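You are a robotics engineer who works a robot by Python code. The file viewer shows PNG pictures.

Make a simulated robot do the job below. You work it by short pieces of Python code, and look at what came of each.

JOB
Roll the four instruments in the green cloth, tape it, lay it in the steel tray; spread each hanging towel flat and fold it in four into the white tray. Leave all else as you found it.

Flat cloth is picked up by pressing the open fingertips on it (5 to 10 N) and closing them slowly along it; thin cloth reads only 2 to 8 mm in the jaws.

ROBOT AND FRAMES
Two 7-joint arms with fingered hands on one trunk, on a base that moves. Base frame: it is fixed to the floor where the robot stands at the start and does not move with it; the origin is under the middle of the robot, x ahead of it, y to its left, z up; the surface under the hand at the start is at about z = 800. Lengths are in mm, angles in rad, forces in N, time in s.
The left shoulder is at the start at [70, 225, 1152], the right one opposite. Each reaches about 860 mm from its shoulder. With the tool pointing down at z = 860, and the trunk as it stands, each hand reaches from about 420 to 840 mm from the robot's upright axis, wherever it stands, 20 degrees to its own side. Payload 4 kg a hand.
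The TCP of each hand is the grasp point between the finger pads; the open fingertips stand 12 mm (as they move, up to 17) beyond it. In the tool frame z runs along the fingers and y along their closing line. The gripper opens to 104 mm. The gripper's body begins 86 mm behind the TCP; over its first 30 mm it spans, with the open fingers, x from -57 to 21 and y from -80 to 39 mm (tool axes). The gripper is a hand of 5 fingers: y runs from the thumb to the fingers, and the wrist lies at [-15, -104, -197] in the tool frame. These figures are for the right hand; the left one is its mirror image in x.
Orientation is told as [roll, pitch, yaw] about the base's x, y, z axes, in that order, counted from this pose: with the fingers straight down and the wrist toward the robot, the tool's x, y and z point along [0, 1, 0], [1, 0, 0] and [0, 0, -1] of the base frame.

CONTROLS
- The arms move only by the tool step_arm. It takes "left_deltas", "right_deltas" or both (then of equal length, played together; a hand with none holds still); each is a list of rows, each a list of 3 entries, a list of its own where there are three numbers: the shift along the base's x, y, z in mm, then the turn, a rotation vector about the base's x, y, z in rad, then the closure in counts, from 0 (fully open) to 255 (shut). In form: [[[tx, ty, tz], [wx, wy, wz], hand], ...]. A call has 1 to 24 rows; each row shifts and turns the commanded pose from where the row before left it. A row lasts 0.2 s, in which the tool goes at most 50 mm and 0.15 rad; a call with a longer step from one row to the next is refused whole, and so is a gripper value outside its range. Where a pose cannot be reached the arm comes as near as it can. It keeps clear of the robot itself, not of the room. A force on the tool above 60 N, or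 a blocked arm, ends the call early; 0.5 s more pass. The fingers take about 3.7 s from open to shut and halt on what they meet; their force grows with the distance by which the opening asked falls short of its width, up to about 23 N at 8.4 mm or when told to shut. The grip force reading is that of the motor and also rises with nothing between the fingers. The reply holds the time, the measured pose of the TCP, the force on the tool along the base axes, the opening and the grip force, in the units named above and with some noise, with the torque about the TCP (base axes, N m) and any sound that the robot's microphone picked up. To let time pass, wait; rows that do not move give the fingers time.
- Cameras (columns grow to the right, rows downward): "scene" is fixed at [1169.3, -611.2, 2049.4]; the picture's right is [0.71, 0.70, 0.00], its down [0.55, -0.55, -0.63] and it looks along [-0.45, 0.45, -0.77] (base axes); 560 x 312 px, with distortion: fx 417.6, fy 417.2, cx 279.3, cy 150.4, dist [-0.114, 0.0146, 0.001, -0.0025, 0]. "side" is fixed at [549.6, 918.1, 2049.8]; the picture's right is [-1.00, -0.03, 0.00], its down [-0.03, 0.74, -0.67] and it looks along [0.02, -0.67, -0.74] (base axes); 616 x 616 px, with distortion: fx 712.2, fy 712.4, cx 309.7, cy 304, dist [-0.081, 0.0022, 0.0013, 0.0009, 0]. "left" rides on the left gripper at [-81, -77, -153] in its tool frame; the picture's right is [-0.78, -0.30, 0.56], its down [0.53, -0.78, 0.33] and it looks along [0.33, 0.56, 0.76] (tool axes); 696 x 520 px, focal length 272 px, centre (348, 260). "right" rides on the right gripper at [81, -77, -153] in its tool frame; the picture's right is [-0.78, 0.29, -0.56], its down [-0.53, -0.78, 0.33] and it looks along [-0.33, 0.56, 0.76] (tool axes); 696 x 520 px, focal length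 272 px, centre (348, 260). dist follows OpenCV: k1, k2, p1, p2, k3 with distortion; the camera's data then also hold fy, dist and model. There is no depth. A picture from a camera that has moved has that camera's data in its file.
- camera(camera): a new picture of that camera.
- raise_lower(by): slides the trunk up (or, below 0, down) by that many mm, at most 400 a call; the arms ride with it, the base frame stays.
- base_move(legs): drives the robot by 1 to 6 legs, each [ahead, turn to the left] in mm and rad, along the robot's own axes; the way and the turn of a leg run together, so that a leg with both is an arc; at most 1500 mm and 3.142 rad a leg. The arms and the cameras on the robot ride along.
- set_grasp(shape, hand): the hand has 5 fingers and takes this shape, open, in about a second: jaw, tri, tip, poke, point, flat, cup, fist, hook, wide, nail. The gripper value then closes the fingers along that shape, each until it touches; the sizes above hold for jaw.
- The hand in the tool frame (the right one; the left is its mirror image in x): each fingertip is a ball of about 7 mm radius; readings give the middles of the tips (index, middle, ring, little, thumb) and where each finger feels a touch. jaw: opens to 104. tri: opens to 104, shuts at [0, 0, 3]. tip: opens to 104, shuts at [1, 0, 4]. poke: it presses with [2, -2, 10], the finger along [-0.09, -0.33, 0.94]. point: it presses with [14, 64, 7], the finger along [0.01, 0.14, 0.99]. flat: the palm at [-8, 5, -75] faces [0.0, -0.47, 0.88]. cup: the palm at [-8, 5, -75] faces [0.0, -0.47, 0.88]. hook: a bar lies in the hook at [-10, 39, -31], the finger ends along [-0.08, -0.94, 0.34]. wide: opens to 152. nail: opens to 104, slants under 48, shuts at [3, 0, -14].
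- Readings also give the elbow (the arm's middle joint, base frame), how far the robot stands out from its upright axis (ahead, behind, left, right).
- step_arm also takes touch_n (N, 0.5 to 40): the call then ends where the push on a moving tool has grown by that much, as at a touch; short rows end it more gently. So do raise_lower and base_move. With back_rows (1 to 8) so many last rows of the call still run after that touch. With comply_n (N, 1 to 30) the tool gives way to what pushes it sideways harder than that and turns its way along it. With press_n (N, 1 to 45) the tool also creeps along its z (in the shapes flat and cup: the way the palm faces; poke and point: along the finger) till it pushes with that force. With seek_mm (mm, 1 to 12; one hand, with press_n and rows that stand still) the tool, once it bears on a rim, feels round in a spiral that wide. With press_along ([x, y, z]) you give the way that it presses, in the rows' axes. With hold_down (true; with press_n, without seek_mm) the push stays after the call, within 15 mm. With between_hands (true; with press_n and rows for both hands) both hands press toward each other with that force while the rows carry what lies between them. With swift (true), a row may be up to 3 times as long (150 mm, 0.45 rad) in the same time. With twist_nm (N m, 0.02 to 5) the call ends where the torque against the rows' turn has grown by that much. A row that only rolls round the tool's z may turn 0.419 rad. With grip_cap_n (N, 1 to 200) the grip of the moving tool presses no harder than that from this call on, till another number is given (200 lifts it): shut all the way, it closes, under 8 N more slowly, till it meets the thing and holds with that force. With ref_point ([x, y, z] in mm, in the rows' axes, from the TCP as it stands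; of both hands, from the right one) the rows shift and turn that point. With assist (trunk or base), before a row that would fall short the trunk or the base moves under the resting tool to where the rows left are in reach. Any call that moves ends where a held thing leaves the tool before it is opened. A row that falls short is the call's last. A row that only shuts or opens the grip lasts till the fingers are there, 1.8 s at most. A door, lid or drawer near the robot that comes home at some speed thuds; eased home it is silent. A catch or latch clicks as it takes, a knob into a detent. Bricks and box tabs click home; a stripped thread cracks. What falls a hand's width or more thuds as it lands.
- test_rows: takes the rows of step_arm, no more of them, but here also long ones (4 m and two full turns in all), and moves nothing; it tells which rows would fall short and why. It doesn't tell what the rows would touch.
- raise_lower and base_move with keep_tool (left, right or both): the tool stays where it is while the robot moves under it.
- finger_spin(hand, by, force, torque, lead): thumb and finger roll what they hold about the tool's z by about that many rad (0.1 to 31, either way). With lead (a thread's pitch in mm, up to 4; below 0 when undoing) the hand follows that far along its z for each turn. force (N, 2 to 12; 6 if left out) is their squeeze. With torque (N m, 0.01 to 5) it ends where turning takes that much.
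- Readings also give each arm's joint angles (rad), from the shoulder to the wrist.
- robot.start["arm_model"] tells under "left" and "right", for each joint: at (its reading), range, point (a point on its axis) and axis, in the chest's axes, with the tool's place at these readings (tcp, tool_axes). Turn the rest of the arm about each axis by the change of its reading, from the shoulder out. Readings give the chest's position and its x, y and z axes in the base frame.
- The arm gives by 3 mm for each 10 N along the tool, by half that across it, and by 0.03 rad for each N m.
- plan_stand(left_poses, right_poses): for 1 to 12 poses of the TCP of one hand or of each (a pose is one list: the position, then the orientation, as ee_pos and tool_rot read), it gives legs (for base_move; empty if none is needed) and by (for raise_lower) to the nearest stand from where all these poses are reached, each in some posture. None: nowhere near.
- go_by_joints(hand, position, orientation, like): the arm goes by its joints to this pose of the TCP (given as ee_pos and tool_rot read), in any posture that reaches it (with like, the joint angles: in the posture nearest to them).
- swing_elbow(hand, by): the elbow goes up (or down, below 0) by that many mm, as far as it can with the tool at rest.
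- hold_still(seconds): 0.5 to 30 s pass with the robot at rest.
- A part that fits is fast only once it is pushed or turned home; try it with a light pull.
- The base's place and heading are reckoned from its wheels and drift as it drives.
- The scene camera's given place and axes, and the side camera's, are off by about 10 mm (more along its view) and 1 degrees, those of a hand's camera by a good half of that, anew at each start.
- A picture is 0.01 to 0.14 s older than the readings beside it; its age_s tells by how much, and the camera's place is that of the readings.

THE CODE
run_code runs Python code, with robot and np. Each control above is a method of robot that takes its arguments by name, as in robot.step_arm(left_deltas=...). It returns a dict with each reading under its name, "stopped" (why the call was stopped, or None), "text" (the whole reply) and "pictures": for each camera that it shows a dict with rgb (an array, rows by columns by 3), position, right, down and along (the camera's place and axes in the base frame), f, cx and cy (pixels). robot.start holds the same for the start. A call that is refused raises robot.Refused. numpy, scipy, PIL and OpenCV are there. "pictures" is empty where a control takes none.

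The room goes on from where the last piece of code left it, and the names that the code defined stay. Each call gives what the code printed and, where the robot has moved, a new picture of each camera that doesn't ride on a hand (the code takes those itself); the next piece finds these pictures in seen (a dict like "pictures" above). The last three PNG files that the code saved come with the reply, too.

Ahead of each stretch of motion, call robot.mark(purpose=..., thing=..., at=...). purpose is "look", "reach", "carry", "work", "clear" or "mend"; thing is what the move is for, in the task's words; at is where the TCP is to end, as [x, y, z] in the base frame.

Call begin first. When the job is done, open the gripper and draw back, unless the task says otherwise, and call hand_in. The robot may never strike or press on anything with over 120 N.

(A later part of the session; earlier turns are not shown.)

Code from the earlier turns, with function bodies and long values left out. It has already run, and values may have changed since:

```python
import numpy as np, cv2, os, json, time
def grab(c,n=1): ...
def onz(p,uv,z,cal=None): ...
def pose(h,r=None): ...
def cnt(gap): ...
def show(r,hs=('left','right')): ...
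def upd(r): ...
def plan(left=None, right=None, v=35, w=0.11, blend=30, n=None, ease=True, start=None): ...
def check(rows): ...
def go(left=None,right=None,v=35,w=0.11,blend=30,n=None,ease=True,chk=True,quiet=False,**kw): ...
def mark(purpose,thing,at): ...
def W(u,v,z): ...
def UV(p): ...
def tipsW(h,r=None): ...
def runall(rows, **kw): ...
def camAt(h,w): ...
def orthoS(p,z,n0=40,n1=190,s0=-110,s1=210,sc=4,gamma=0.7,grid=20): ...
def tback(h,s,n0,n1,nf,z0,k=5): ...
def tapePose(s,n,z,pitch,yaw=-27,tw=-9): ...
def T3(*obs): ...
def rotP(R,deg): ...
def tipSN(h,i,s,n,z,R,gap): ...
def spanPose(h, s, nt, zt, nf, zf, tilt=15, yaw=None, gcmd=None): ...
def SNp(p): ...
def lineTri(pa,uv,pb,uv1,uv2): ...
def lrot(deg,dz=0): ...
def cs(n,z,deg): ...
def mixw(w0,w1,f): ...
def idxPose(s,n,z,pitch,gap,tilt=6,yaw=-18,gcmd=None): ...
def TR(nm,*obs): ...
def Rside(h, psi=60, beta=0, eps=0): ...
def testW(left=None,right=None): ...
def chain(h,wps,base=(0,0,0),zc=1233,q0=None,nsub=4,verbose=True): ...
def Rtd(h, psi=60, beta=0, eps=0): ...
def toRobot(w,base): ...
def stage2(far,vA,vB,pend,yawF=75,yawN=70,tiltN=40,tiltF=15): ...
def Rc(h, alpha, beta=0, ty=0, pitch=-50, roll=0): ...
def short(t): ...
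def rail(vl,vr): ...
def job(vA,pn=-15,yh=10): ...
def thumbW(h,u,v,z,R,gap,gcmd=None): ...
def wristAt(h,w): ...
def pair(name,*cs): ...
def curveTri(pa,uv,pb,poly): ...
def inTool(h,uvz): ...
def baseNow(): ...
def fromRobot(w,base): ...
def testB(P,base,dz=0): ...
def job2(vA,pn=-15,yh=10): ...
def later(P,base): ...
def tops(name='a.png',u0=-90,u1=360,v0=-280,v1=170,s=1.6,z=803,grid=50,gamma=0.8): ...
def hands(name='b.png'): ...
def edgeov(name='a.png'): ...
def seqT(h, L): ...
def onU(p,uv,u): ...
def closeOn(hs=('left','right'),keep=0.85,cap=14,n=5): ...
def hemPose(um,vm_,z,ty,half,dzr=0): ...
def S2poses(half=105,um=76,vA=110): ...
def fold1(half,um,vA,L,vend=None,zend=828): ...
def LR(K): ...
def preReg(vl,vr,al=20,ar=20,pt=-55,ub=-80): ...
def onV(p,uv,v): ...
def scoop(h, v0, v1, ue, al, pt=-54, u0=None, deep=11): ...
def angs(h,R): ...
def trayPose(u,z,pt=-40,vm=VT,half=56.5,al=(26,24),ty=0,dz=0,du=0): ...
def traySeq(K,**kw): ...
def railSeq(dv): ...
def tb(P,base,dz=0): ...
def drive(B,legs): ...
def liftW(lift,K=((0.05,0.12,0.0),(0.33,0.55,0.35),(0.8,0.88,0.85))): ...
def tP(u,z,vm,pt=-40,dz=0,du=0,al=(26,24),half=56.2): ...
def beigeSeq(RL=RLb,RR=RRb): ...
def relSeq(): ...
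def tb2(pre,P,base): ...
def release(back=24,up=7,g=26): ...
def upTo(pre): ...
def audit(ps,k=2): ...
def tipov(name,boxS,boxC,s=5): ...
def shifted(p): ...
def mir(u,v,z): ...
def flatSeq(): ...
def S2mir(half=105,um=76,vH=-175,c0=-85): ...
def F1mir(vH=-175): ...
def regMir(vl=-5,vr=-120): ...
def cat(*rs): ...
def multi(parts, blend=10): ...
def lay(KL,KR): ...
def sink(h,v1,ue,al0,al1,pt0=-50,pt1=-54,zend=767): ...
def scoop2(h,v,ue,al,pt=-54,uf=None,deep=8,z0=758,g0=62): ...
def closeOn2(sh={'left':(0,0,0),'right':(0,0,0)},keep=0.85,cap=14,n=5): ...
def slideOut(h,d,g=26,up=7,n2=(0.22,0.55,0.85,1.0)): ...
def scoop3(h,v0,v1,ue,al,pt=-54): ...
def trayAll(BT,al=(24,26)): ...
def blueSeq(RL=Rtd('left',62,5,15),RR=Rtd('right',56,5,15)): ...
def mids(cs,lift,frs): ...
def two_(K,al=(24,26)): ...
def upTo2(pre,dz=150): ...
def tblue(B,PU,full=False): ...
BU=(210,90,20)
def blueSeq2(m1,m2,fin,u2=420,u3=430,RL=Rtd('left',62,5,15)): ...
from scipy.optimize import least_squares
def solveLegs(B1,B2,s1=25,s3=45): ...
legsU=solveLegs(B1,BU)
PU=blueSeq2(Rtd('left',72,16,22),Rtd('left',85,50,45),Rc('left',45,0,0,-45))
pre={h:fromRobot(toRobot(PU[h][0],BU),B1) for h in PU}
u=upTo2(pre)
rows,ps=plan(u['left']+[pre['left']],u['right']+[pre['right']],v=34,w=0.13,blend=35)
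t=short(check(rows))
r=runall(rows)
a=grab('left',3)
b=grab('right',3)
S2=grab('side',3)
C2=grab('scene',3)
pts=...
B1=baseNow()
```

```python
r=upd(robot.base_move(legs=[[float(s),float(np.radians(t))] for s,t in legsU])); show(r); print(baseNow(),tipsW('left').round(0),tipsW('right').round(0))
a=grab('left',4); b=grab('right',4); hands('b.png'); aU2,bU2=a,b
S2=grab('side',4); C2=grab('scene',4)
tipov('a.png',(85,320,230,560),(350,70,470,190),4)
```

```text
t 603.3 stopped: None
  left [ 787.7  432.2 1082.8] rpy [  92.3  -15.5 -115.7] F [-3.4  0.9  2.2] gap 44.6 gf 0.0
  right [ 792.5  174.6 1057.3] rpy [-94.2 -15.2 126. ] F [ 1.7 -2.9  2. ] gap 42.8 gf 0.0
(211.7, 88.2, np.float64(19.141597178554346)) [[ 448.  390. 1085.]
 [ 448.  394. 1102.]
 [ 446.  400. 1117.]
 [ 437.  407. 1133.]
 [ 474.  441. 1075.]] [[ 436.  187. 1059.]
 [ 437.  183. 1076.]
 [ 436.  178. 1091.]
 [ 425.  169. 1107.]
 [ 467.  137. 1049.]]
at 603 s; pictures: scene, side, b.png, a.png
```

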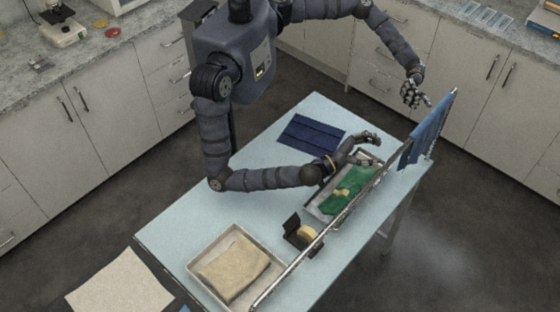

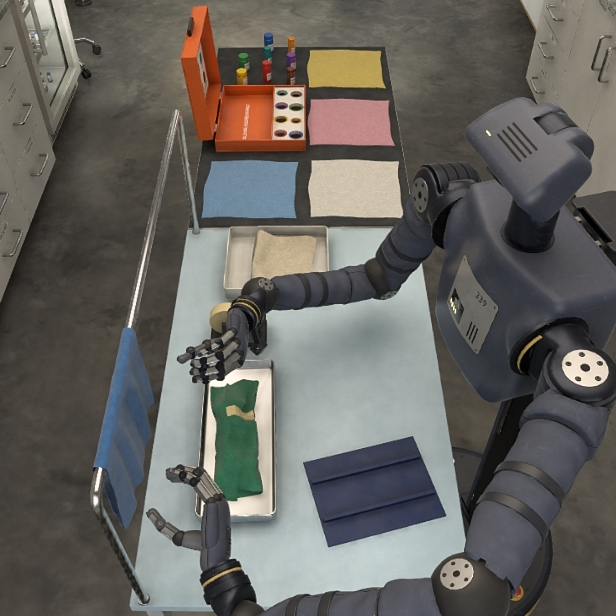

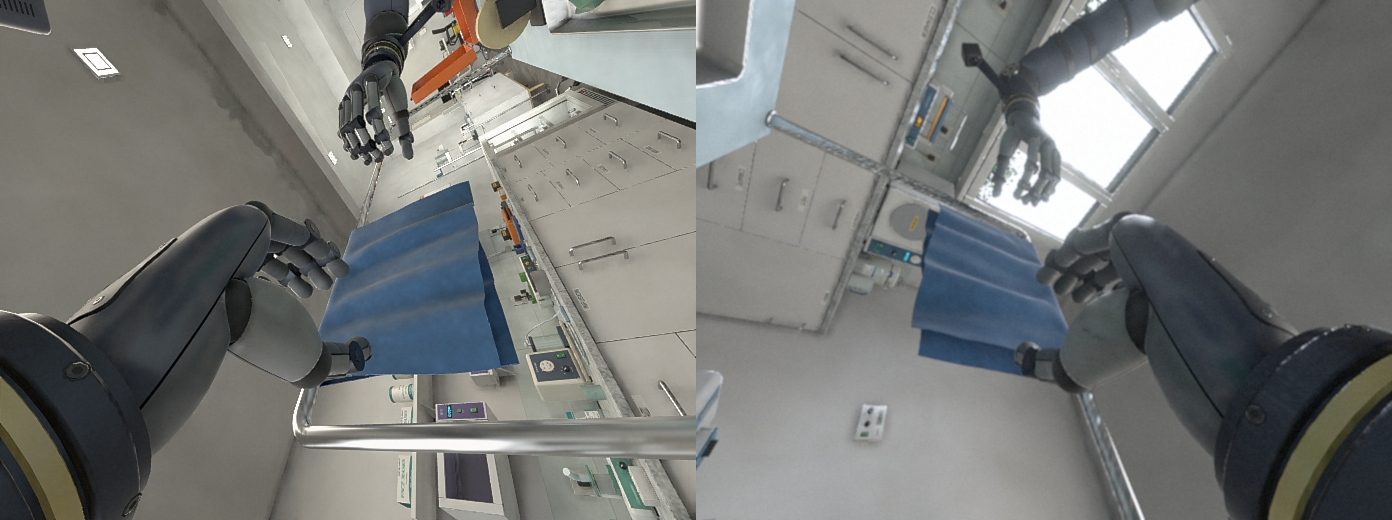

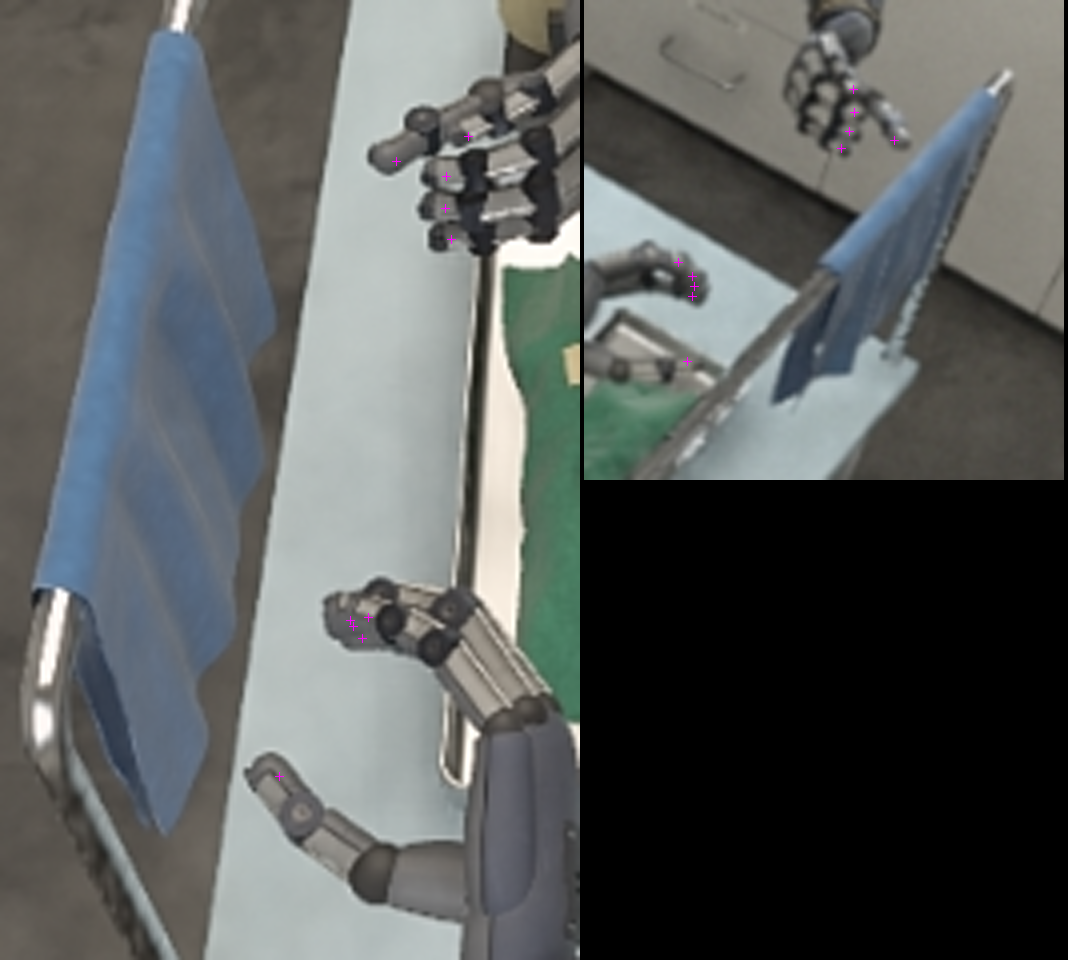

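```python
pair('a.png',(a,310,160,540,400,4.2,10,0.55),(b,200,190,380,400,4.6,10,0.55))
pair('b.png',(S2,88,455,165,535,11,10,0.55),(a,360,340,530,390,6,10,0.5))
```

```text
at 603 s; pictures: a.png, b.png
```

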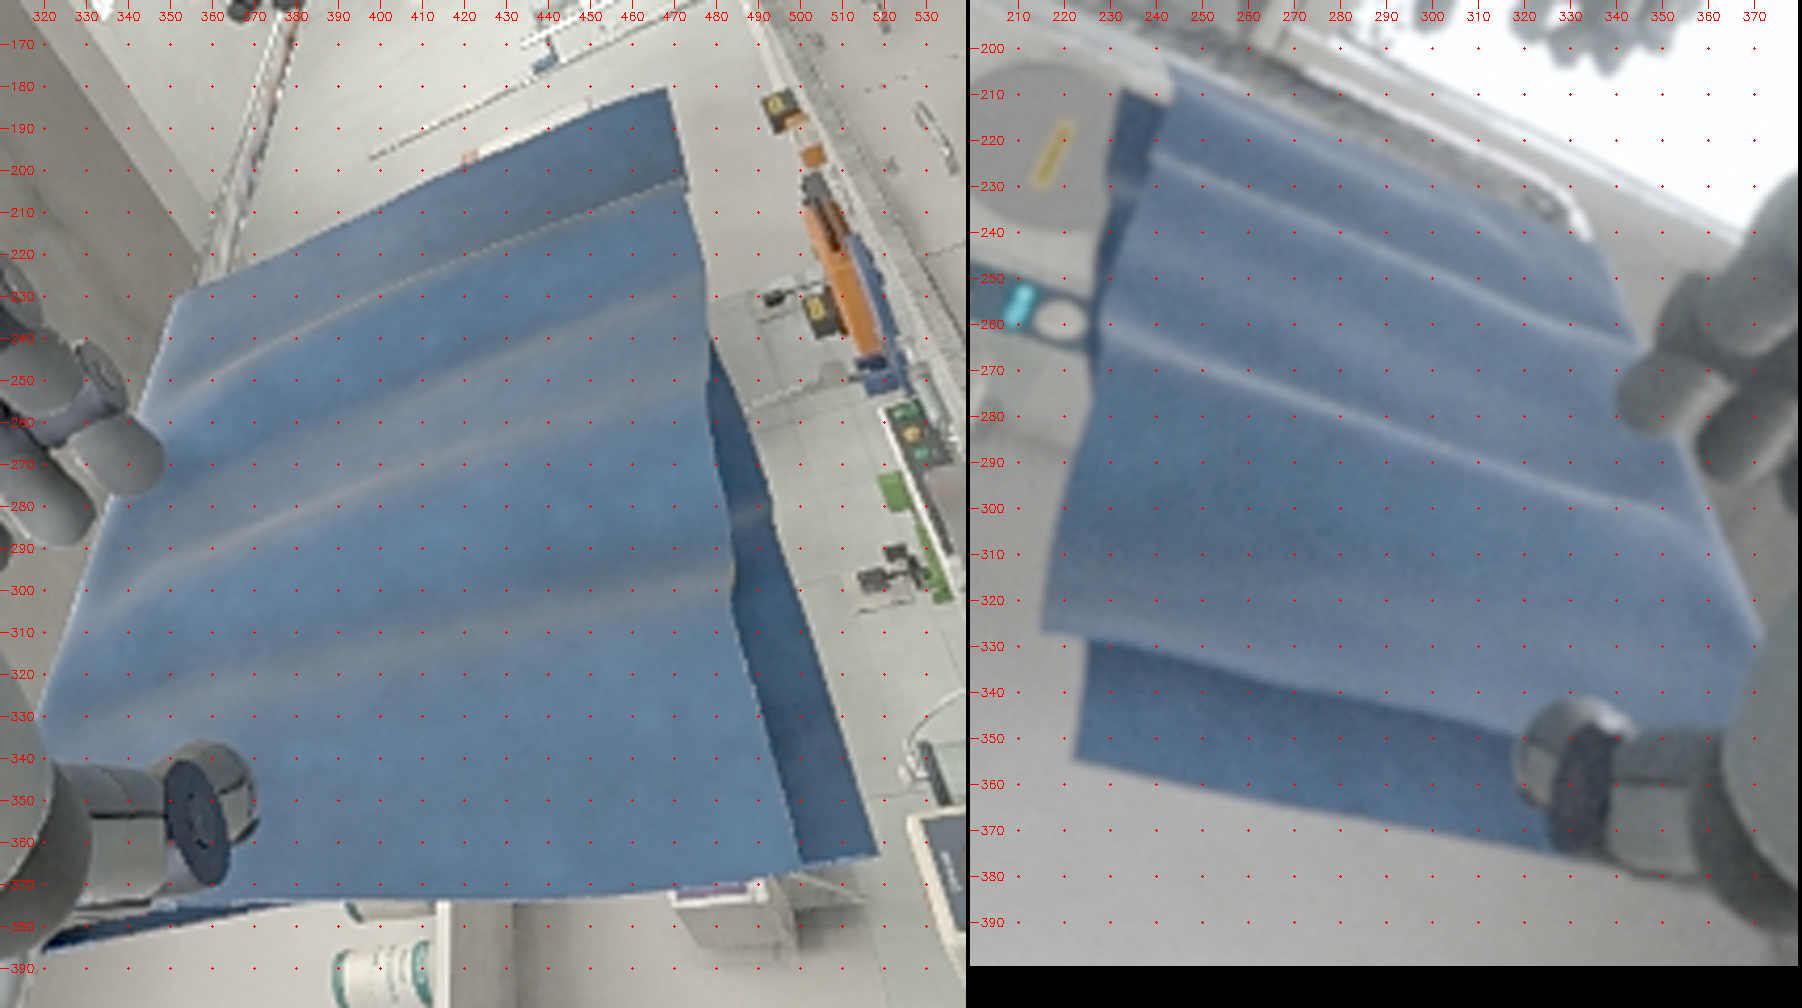

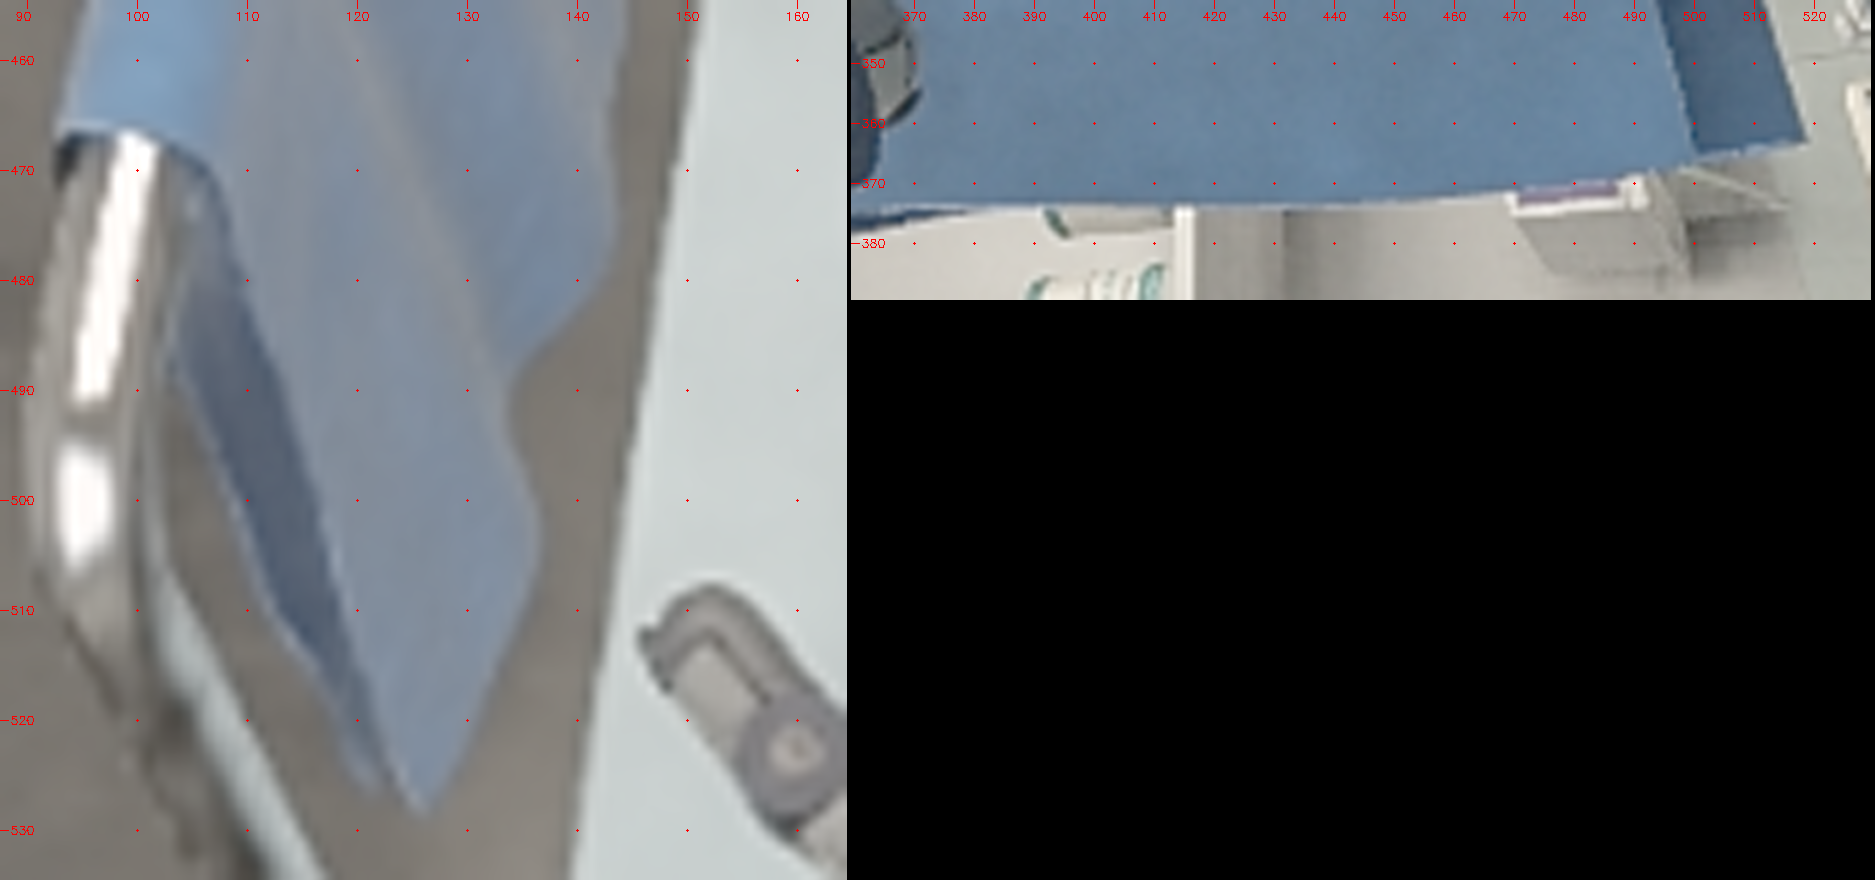

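```python
TR('near L hands',(a,(500,366)),(b,(243.5,202))); TR('near L a+S',(a,(500,366)),(S2,(126,529)))
TR('far L hands',(a,(518.5,363)),(b,(231,208.5))); TR('far L a+S',(a,(518.5,363)),(S2,(121,527)))
TR('near R hands',(a,(468,180)),(b,(215,327))); TR('near R fixed',(S2,(153.5,402)),(C2,(396.5,170.5)))
TR('far R',(b,(222,355)),(C2,(407,160)))
nS=[(107,470),(111,481),(115,494),(118,506),(121,519),(126,529)]; fS=[(98,474),(103,487),(107,497),(112,510),(117,517),(121,527)]
nb=[(243.5,202),(260,210),(280,218),(300,226),(320,234),(333,241)]
for uv in [(470,372),(440,374),(410,374),(380,374.5),(362,375.5)]: print('near L',curveTri(a,uv,S2,nS),curveTri(a,uv,b,nb))
for uv in [(378,375),(350,380),(325,385)]: print('far L',curveTri(a,uv,S2,fS))
for uv in fS: print('far L by side',[onV(S2,uv,v) for v in (412,422)])
na=[(468,180),(450,185),(430,192),(410,202),(390,212),(370,222),(352,230)]
for uv in [(235,330),(260,335),(285,340),(315,348)]: print('near R',curveTri(b,uv,a,na))
for uv in [(222,355),(250,361),(280,367),(320,375)]: print('far R',[onU(b,uv,u) for u in (532,540,548)])
print('thumb seen in side',onz(S2,[(152,514)],1075).round(0),UV(onz(S2,[(152,514)],1075)).round(0),tipsW('left')[4])
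print('post',[onU(a,uv,533) for uv in [(400,436),(550,437),(680,438)]])
```

```text
near L hands [ 523.5  437.1 1002.3] [-1.5  0.3 -3.8 -0.9]
near L a+S [ 532.   432.2 1002.8] [ 0.   0.1  0.1 -0.1]
far L hands [536.6 428.9 993. ] [-0.7  0.1 -1.6 -0.5]
far L a+S [543.2 425.  993.3] [-0.  -0.  -0.   0.1]
near R hands [518.5 191.9 991.5] [-2.2  0.3 -1.4 -0.3]
near R fixed [523.2 189.3 993.9] [-0.3  0.1 -0.5 -0.2]
far R [ 556.9  198.9 1013.3] [ 1.9 -1.7  0.9 10.5]
near L (array([ 531. ,  434.5, 1021.3]), 0.0) (array([ 523.4,  438.9, 1019.2]), 0.1)
near L (array([ 531.8,  433. , 1041.9]), 0.1) (array([ 523.4,  437.9, 1038.7]), 0.1)
near L (array([ 530.4,  431.2, 1064.3]), 0.1) (array([ 521.6,  436.5, 1059.7]), 0.2)
near L (array([ 528.4,  429.8, 1089.2]), 0.0) (array([ 519.8,  435. , 1083.6]), 0.0)
near L (array([ 527. ,  429.6, 1105.5]), 0.1) (array([ 518.9,  434.5, 1099.4]), 0.0)
far L (array([ 545.2,  419.8, 1102.3]), 0.1)
far L (array([ 542.5,  422.9, 1129.9]), 0.1)
far L (array([ 539.6,  426.6, 1156. ]), 0.1)
far L by side [array([ 547.9,  412. , 1141. ]), array([ 541.8,  422. , 1159.4])]
far L by side [array([ 549.5,  412. , 1101.8]), array([ 543.4,  422. , 1121. ])]
far L by side [array([ 550.6,  412. , 1070. ]), array([ 544.5,  422. , 1089.9])]
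far L by side [array([ 552.4,  412. , 1026.4]), array([ 546.2,  422. , 1047.1])]
far L by side [array([ 549.8,  412. , 1001.8]), array([ 543.7,  422. , 1023. ])]
far L by side [array([551., 412., 965.]), array([544.9, 422. , 987. ])]
near R (array([ 516.4,  190.8, 1007.1]), 0.2)
near R (array([ 514.7,  189.3, 1027.1]), 0.1)
near R (array([ 514.5,  189. , 1049.6]), 0.1)
near R (array([ 515.8,  187.8, 1080.8]), 0.2)
far R [array([ 532. ,  178.2, 1004.2]), array([ 540. ,  184.2, 1006.6]), array([ 548. ,  190.2, 1009.1])]
far R [array([ 532. ,  176.5, 1026.4]), array([ 540. ,  182.4, 1029.8]), array([ 548. ,  188.3, 1033.2])]
far R [array([ 532. ,  174.8, 1052.9]), array([ 540. ,  180.6, 1057.4]), array([ 548. ,  186.5, 1061.9])]
far R [array([ 532. ,  172.2, 1093.1]), array([ 540. ,  177.9, 1099.4]), array([ 548. ,  183.7, 1105.6])]
thumb seen in side [[ 806.  457. 1075.]] [[ 478.  442. 1075.]] [ 474.2  440.8 1074.8]
post [array([ 533. ,  471.7, 1071.2]), array([533. , 472. , 987.7]), array([533. , 472.1, 941.6])]
at 603 s; pictures: none, as the robot has not moved
```

```python
RLu=Rtd('left',63,5,15); RLu2=Rtd('left',55,5,15); RRu=Rtd('right',58,5,15)
L1=[thumbW('left',505,451,1082,RLu,44),thumbW('left',523,448,1085,RLu,44)]
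R1=[thumbW('right',500,156,1044,RRu,44),thumbW('right',519,173,1040,RRu,44)]
L2=[thumbW('left',531,440,1085,RLu,44),thumbW('left',534,428,1083,Rtd('left',60,5,15),44),thumbW('left',536,416,1072,RLu2,44),thumbW('left',537,415,1021,RLu2,44)]
R2=[thumbW('right',*p,RRu,44) for p in [(524,179,1039),(528,188,1037),(533,197,1031),(535,199,1011)]]
SUu={'left':[(W(490,398,1045),Rtd('left',64,10,18)),(W(455,398,1080),Rtd('left',72,16,22)),(W(420,398,1172),Rtd('left',85,50,45)),(W(430,398,1290),Rc('left',45,0,0,-45))],
     'right':[(W(488,208,1038),Rtd('right',62,10,17)),(W(455,208,1075),Rtd('right',66,16,20)),(W(420,208,1172),Rtd('right',66,52,38)),(W(430,208,1290),Rc('right',45,0,0,-45))]}
print(testW(L1+L2+SUu['left'],R1+R2+SUu['right']))
def ipAt(w,h='left'): return UV(w[0]+w[1]@np.array([0,-36,-20.])),UV(w[0]+w[1]@np.array([0,-45,-55.]))
for w in L1+L2: print([ (q.round(0),np.hypot(q[0]-533,q[1]-472).round(0)) for q in ipAt(w)])
```

```text
every row is in reach
left fingertips at the last pose, as now bent (base frame): [[774.0, 391.0, 1308.0], [785.0, 404.0, 1308.0], [795.0, 418.0, 1311.0], [800.0, 434.0, 1321.0], [747.0, 424.0, 1267.0]]
right fingertips at the last pose, as now bent (base frame): [[782.0, 243.0, 1308.0], [795.0, 232.0, 1308.0], [805.0, 220.0, 1311.0], [812.0, 203.0, 1322.0], [758.0, 207.0, 1267.0]]
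[(array([ 487.,  466., 1079.]), np.float64(46.0)), (array([ 459.,  489., 1076.]), np.float64(76.0))]
[(array([ 505.,  463., 1082.]), np.float64(29.0)), (array([ 477.,  486., 1079.]), np.float64(57.0))]
[(array([ 513.,  455., 1082.]), np.float64(26.0)), (array([ 485.,  478., 1079.]), np.float64(48.0))]
[(array([ 517.,  444., 1080.]), np.float64(32.0)), (array([ 490.,  469., 1076.]), np.float64(43.0))]
[(array([ 520.,  433., 1069.]), np.float64(41.0)), (array([ 496.,  460., 1064.]), np.float64(39.0))]
[(array([ 521.,  432., 1018.]), np.float64(41.0)), (array([ 497.,  459., 1013.]), np.float64(38.0))]
at 603 s; pictures: scene, side
```

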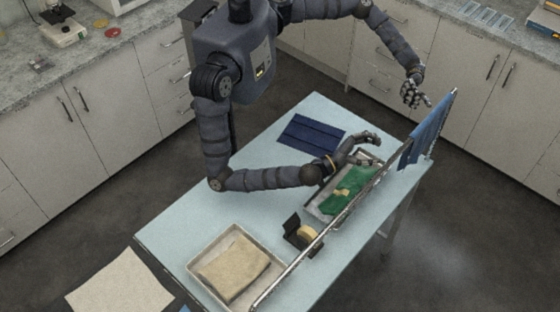

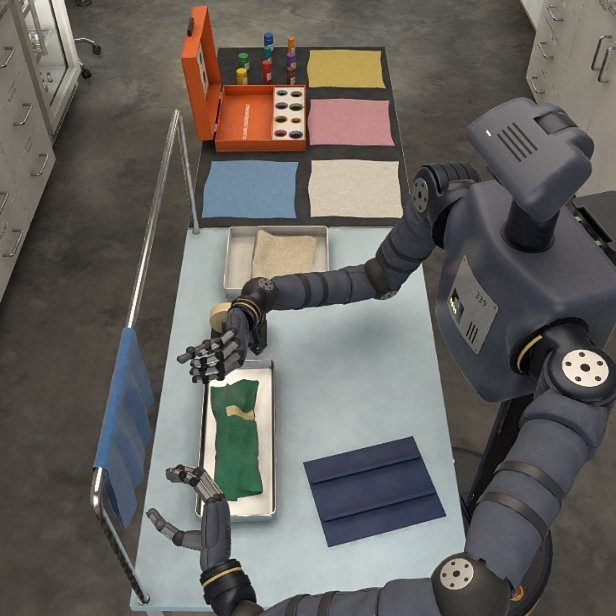

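```python
r=go(L1,R1,v=16,blend=15); print(tipsW('left').round(0),tipsW('right').round(0))
a=grab('left',4); b=grab('right',4); S2=grab('side',4); C2=grab('scene',4)
pair('a.png',(a,300,230,520,440,4.2,10,0.55),(b,190,230,400,420,4.5,10,0.55))
pair('b.png',(S2,88,455,165,545,10,10,0.55),(C2,380,120,440,180,12,10,0.6))
```

```text
t 604.9 stopped: None
  left [ 836.6  440.9 1093.2] rpy [  92.3  -15.5 -113.7] F [-1.9  1.6  3. ] gap 44.6 gf 0.1
  right [ 842.4  214.3 1047.4] rpy [-93.8 -15.1 125. ] F [ 3.7 -2.2  3.7] gap 42.8 gf 0.0
   left joints allow a turn about the tool's z of [2.443, -0.524]
   right joints allow a turn about the tool's z of [0.873, -4.014]
[[ 498.  395. 1095.]
 [ 498.  400. 1112.]
 [ 496.  406. 1128.]
 [ 486.  413. 1143.]
 [ 523.  447. 1085.]] [[ 489.  225. 1049.]
 [ 490.  220. 1066.]
 [ 488.  215. 1081.]
 [ 478.  206. 1097.]
 [ 518.  174. 1039.]]
at 605 s; pictures: scene, side, a.png, b.png
```

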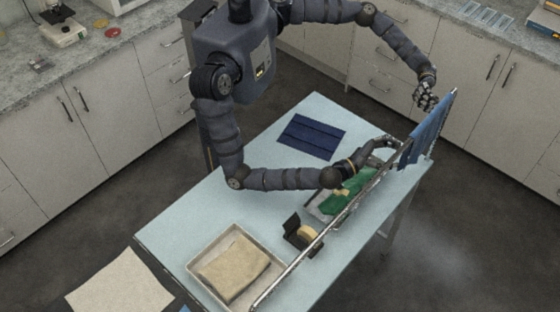

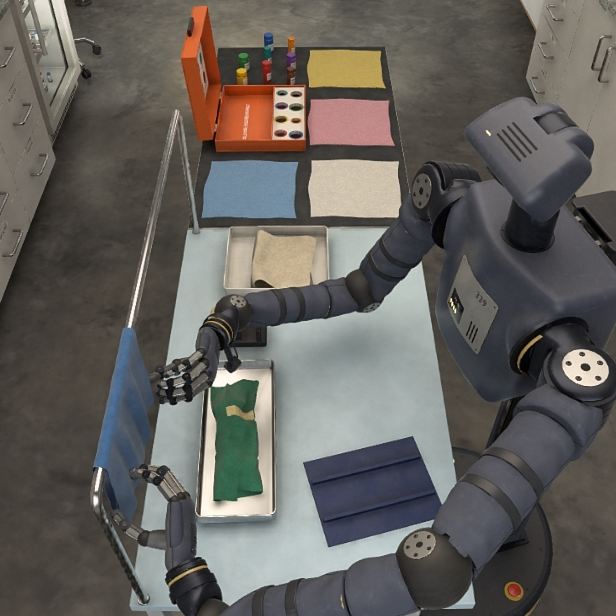

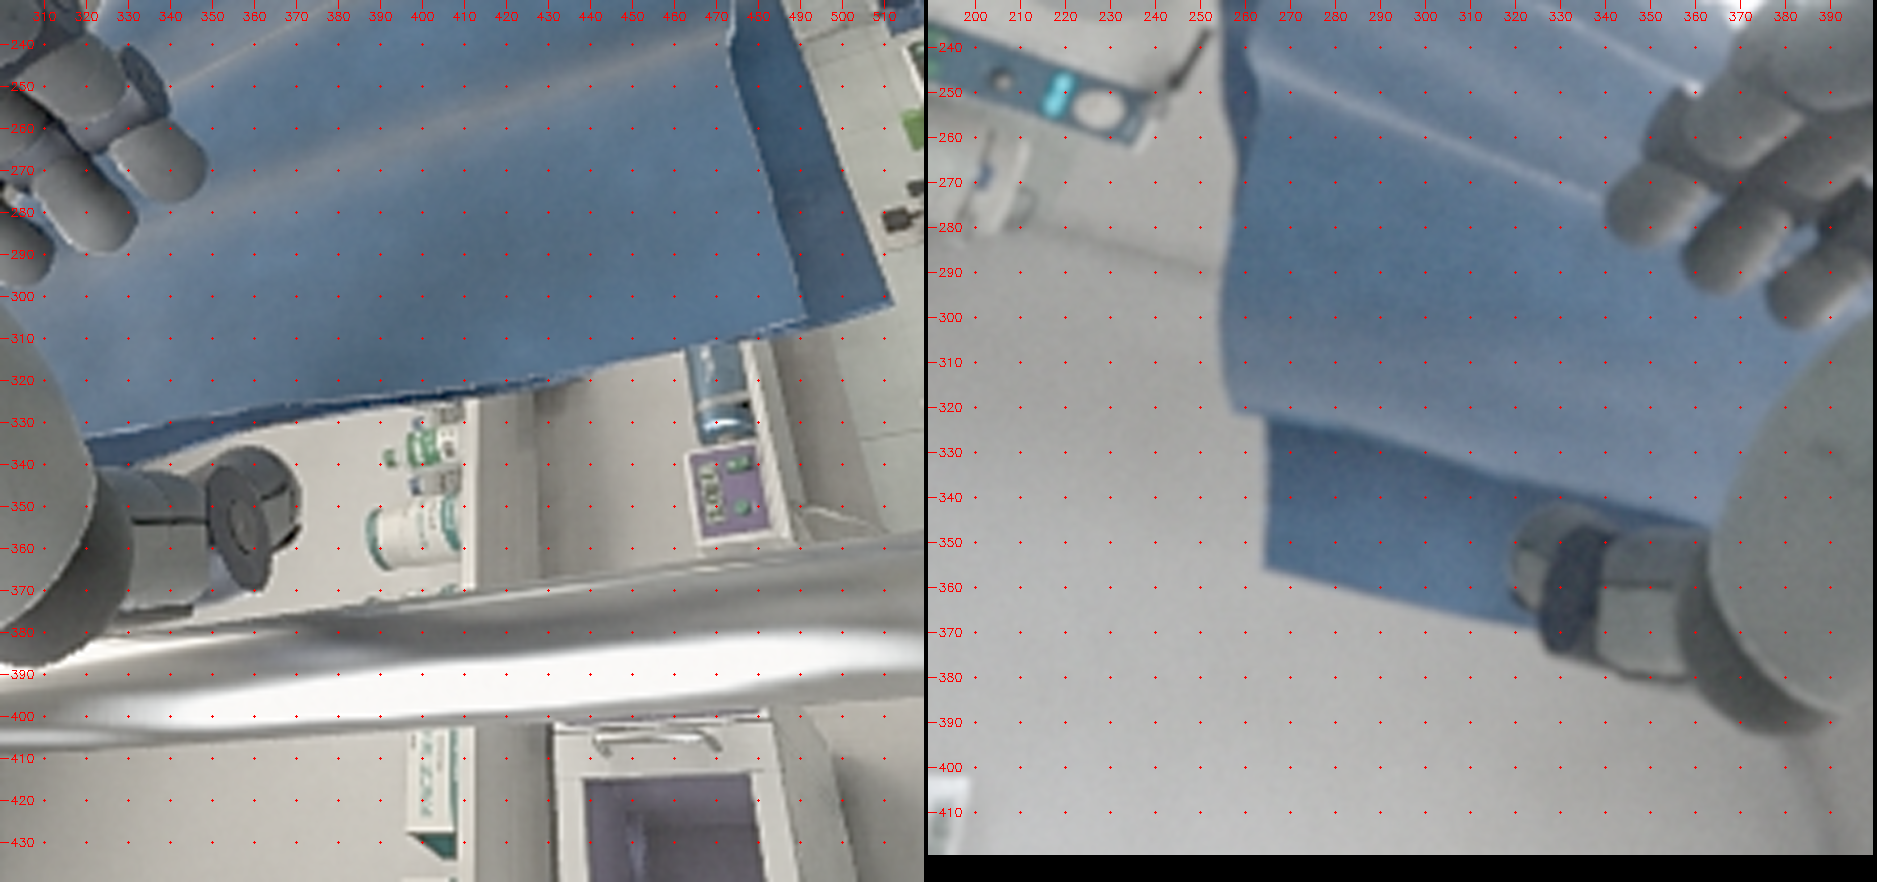

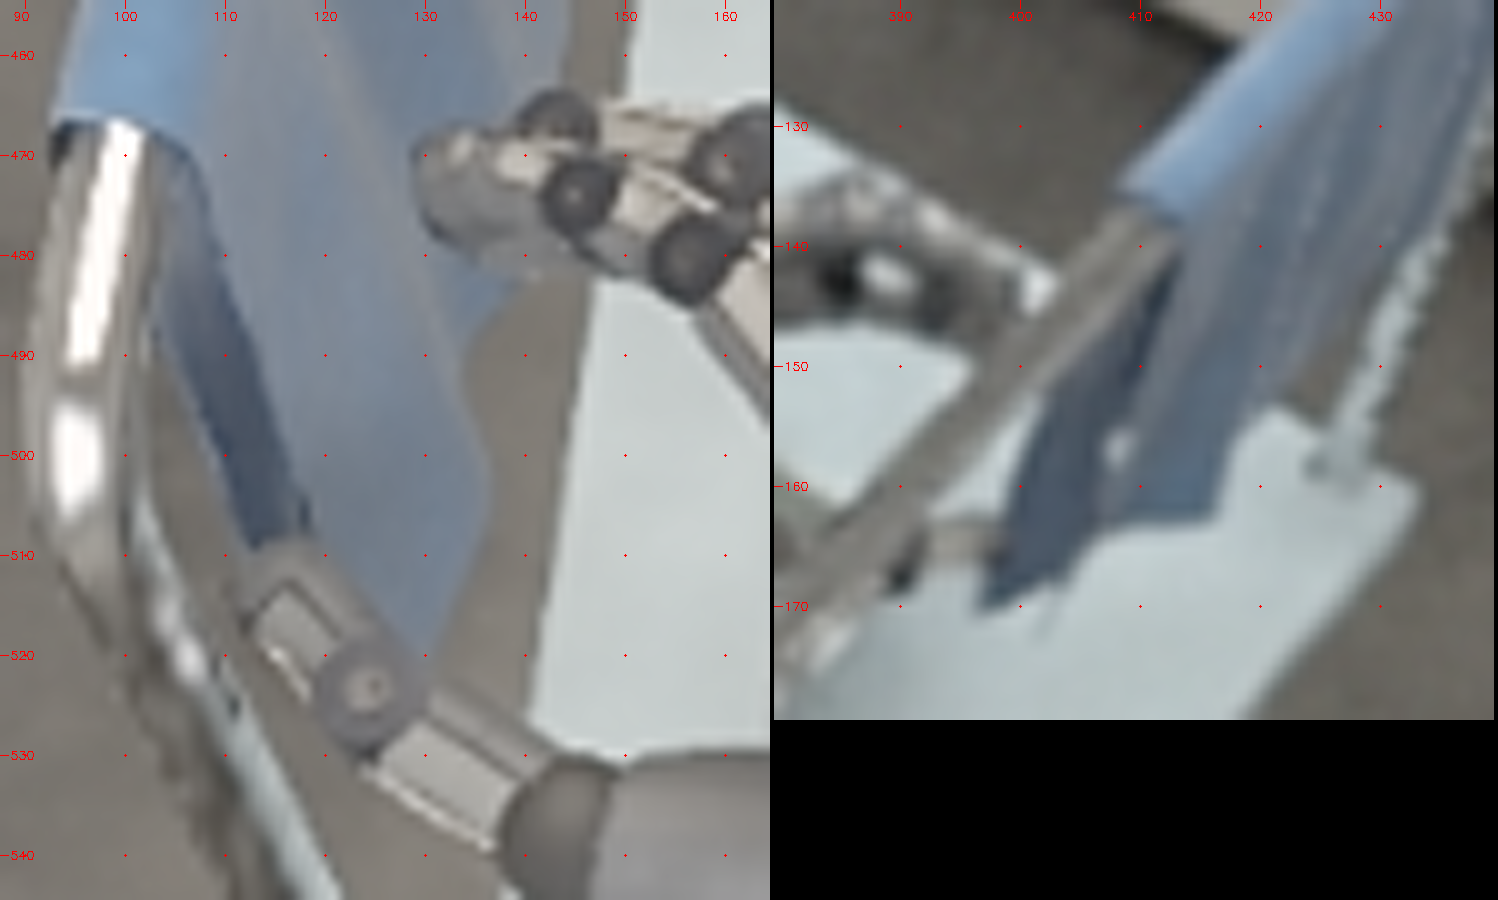

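```python
TR('near L',(aU2,(500,366)),(a,(491.5,305)))
TR('far L',(aU2,(518.5,363)),(a,(512.5,302)))
pn=[(491.5,305),(460,313),(430,320),(400,323),(370,327),(340,332),(320,334)]; pf=[(440,319),(410,324),(380,328),(355,333),(335,340)]
for uv in [(440,374),(410,374),(380,374.5),(362,375.5)]: print('near L',curveTri(aU2,uv,a,pn))
for uv in [(378,375),(350,380)]: print('far L',curveTri(aU2,uv,a,pf))
for uv in [(370,327),(350,330)]: print('near L now',[onU(a,uv,u) for u in (521,525,529)],curveTri(a,uv,S2,nS))
TR('near R',(bU2,(215,327)),(b,(257,321)))
TR('far R',(bU2,(222,355)),(b,(264.5,356)))
for uv in [(300,331),(320,336.5)]: print('near R',[onU(b,uv,u) for u in (511,515,519)])
for uv in [(300,364),(320,369)]: print('far R',[onU(b,uv,u) for u in (535,541,547)])
print('thumb seen in side',UV(onz(S2,[(117,513.5)],1085)).round(1),tipsW('left')[4])
```

```text
near L [ 529.6  433.5 1002.2] [ 0.3 -0.  -0.3  0. ]
far L [537.3 428.5 992.5] [ 0.2 -0.  -0.2  0. ]
near L (array([ 528.4,  435.1, 1040.6]), 0.1)
near L (array([ 527.1,  433.2, 1062.5]), 0.2)
near L (array([ 528.8,  429.6, 1089.5]), 0.2)
near L (array([ 528.4,  428.7, 1106.6]), 0.0)
far L (array([ 541.5,  422. , 1099.8]), 0.1)
far L (array([ 556.9,  414.3, 1141.7]), 5.3)
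near L now [array([ 521. ,  436.6, 1074.5]), array([ 525. ,  433.3, 1077.4]), array([ 529. ,  430. , 1080.4])] (array([ 529.3,  429.7, 1080.6]), 0.1)
near L now [array([ 521. ,  435.3, 1090.9]), array([ 525. ,  431.9, 1094.4]), array([ 529. ,  428.5, 1097.9])] (array([ 527.7,  429.6, 1096.8]), 0.1)
near R [517.5 191.9 992.2] [-0.  -1.   0.   0.8]
far R [ 536.   182.  1005.4] [ 0.1 -0.8 -0.1  0.7]
near R [array([ 511. ,  186. , 1017.7]), array([ 515. ,  189.8, 1020.4]), array([ 519. ,  193.6, 1023.1])]
near R [array([ 511. ,  185.1, 1032.6]), array([ 515. ,  188.9, 1035.8]), array([ 519. ,  192.6, 1039.1])]
far R [array([ 535. ,  179.9, 1030.4]), array([ 541. ,  184.3, 1034.3]), array([ 547. ,  188.8, 1038.2])]
far R [array([ 535. ,  178.3, 1046.2]), array([ 541. ,  182.7, 1050.7]), array([ 547. ,  187.1, 1055.3])]
thumb seen in side [[ 526.7  445.7 1085. ]] [ 522.7  447.4 1085.1]
at 605 s; pictures: none, as the robot has not moved
```

```python
L2=[thumbW('left',532,440,1085,RLu,44),thumbW('left',534.5,427,1083,Rtd('left',60,5,15),44),thumbW('left',537.5,415,1072,RLu2,44),thumbW('left',539,414,1021,RLu2,44)]
R2=[thumbW('right',*p,RRu,44) for p in [(523,179,1039),(527,188,1037),(533,198,1031),(535,200,1011)]]
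rows,ps=multi([(L2[:3],R2[:3],6),(L2[3:],R2[3:],11)],blend=5); t=short(check(rows)); print(len(rows['left']),t)
if t=='OK':
    r=runall(rows); show(r); print(tipsW('left').round(0),tipsW('right').round(0))
    a=grab('left',4); b=grab('right',4); S2=grab('side',4); C2=grab('scene',4)
    pair('a.png',(a,280,140,460,400,4.2,10,0.55),(b,250,140,420,400,4.2,10,0.55))
    pair('b.png',(S2,88,455,165,545,10,10,0.55),(C2,380,120,440,180,12,10,0.6))
```

```text
12 OK
t 608.6 stopped: None
  left [ 849.3  409.  1029.7] rpy [  94.5  -15.2 -121.7] F [-1.4  1.2  3.9] gap 44.6 gf 0.1
  right [ 858.4  239.8 1018.8] rpy [-93.7 -15.6 125. ] F [ 3.7 -3.   2.9] gap 42.8 gf 0.1
   left joints allow a turn about the tool's z of [2.443, 0.0]
   right joints allow a turn about the tool's z of [0.698, -4.363]
[[ 505.  364. 1032.]
 [ 506.  369. 1049.]
 [ 504.  375. 1064.]
 [ 494.  384. 1079.]
 [ 537.  413. 1022.]] [[ 506.  249. 1021.]
 [ 507.  245. 1037.]
 [ 506.  240. 1053.]
 [ 495.  230. 1068.]
 [ 536.  199. 1010.]]
at 609 s; pictures: scene, side, a.png, b.png
```

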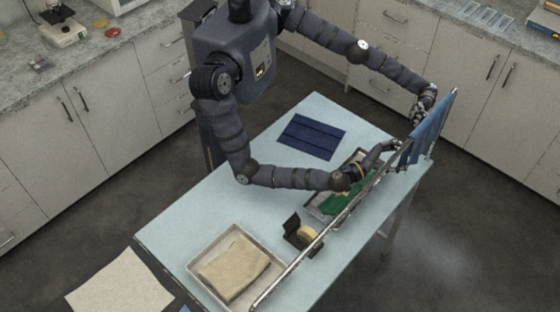

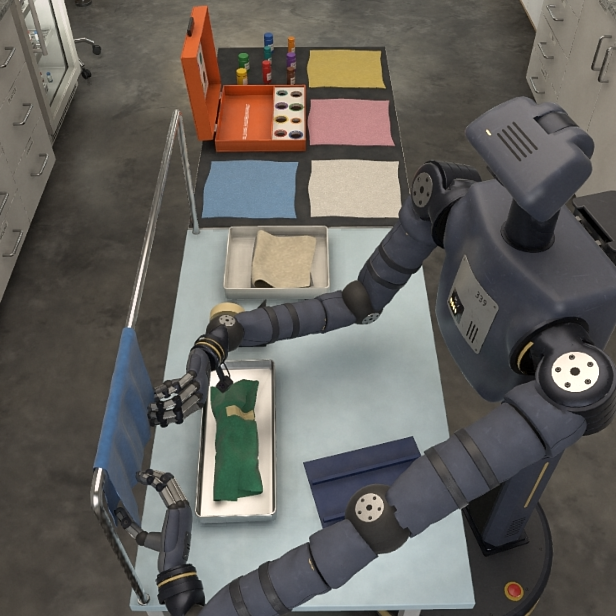

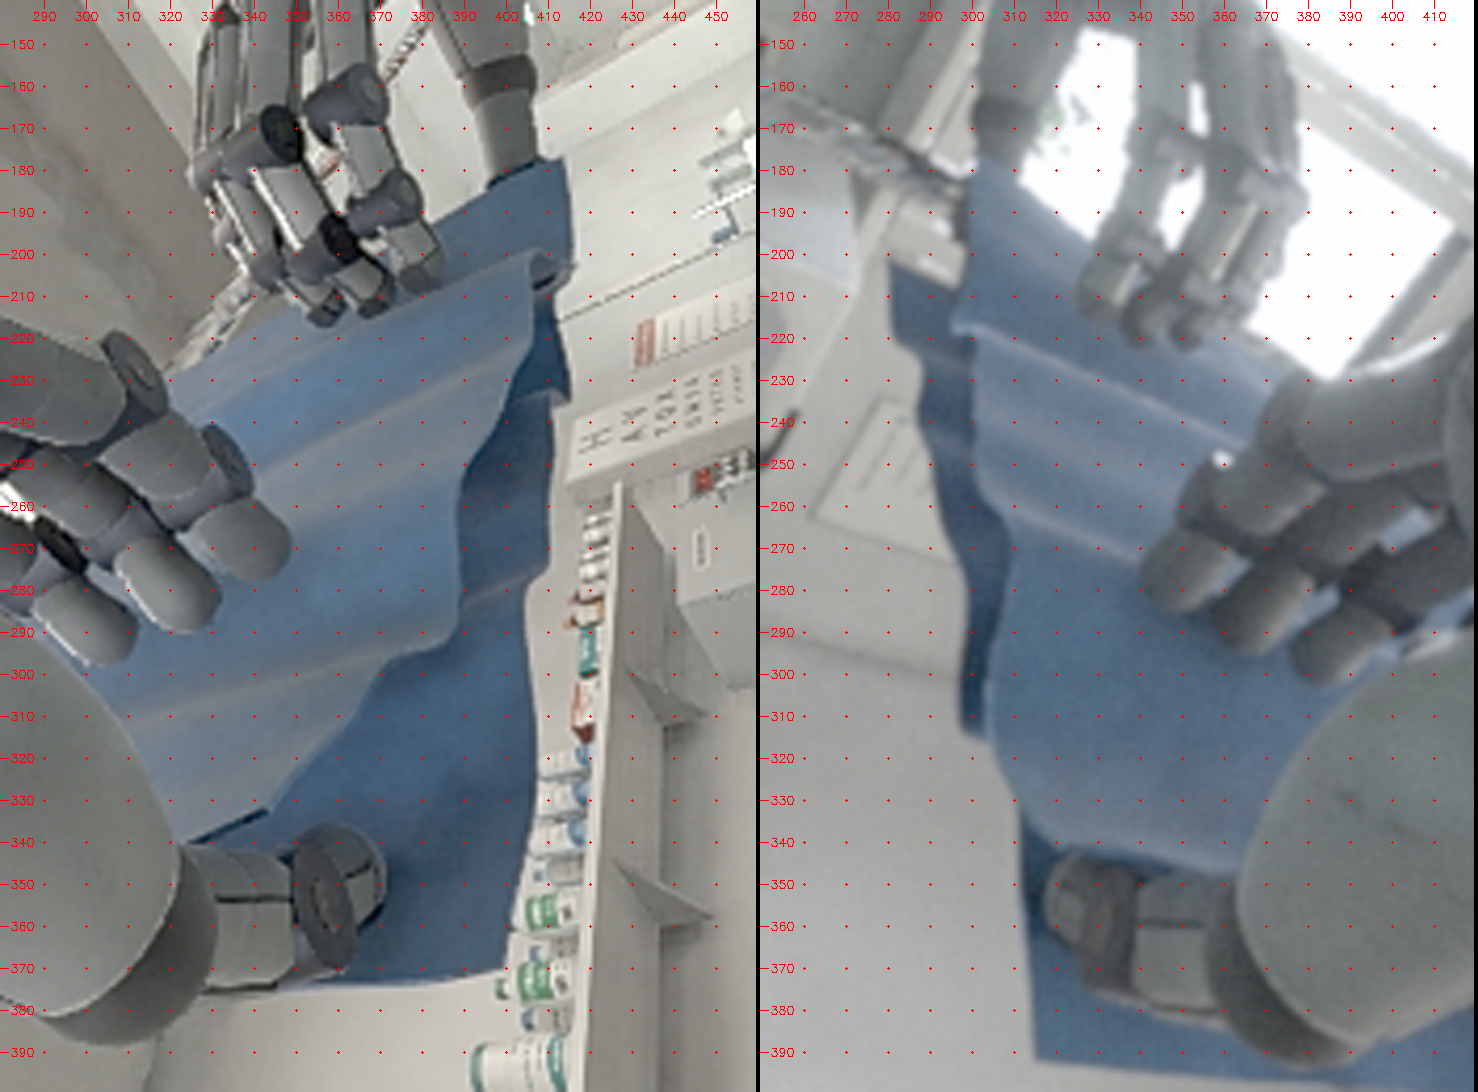

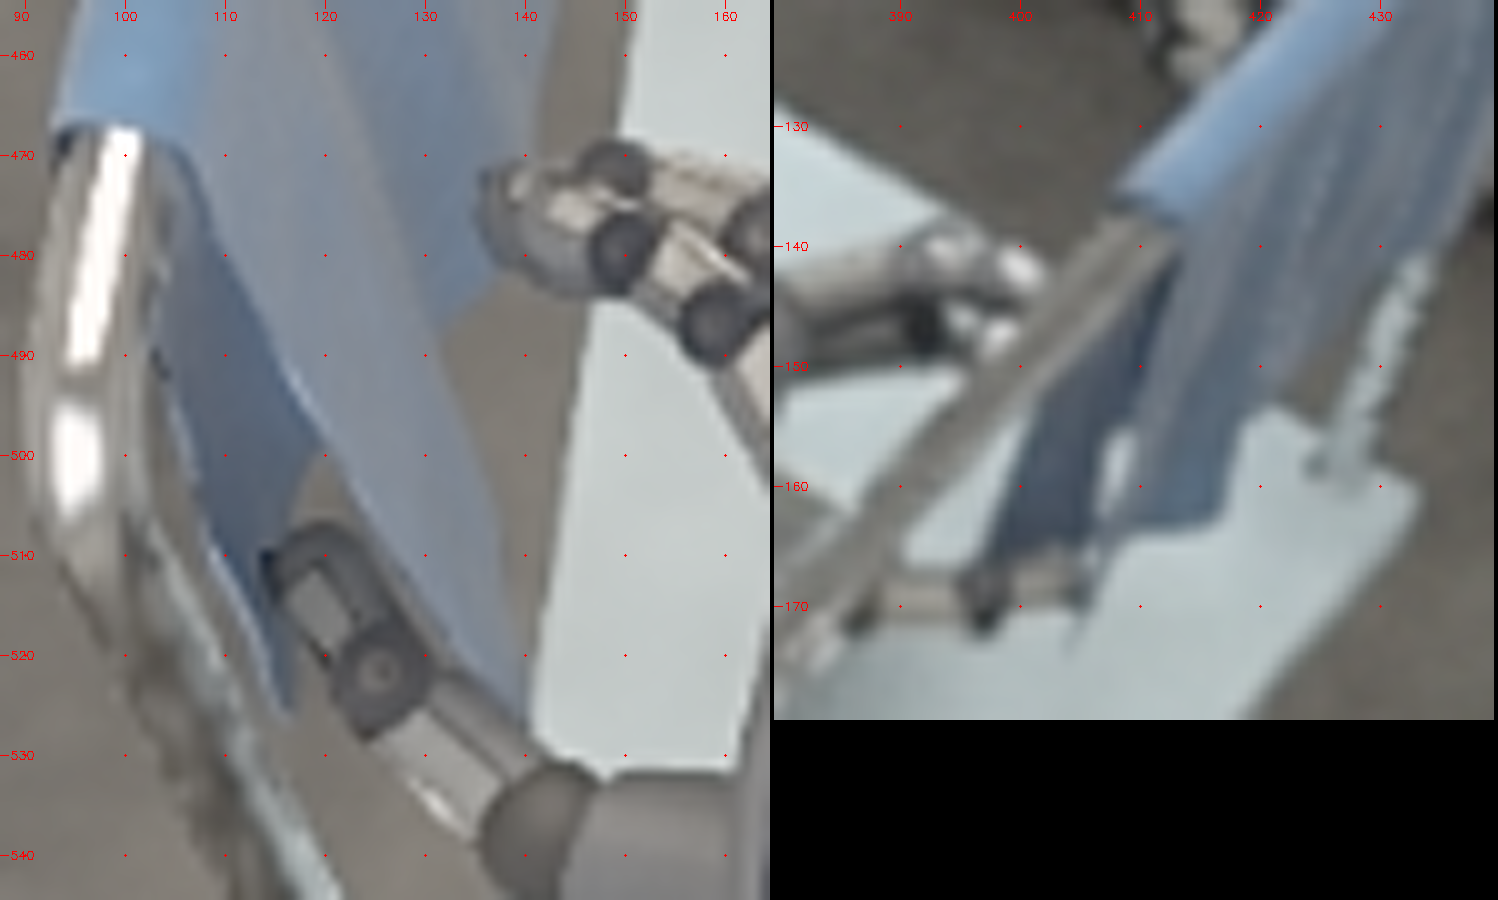

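```python
q=TR('L corner',(a,(343.5,332.5)),(b,(301,177)),(S2,(140.5,528))); print(inTool('left',q))
q=TR('L corner',(a,(343.5,332.5)),(S2,(140.5,528))); print(inTool('left',q))
for uv in [(313,333),(320,340),(335,342)]:
    q=TR('R corner',(b,uv),(a,(414,177))); print(inTool('right',q))
pair('a.png',(b,290,300,380,370,10,10,0.5),(a,370,160,440,220,10,10,0.55))
```

```text
L corner [ 506.2  431.8 1003.2] [-1.2 -0.3 -3.2  2.5  2.   0.6]
[-16.  -32.8 -34.3]
L corner [ 508.1  430.4 1004.2] [ 0.1  0.3  0.8 -0.5]
[-15.2 -32.5 -31.9]
R corner [514.  198.5 988.2] [-0.6  0.1 -1.2 -0.2]
[ 23.7 -25.2 -17. ]
R corner [513.6 193.7 991.1] [-1.6  0.4 -3.3 -0.7]
[ 19.7 -28.  -19.6]
R corner [509.9 190.3 996.5] [-4.   1.1 -8.6 -2.1]
[ 14.  -27.5 -24.3]
at 609 s; pictures: a.png
```

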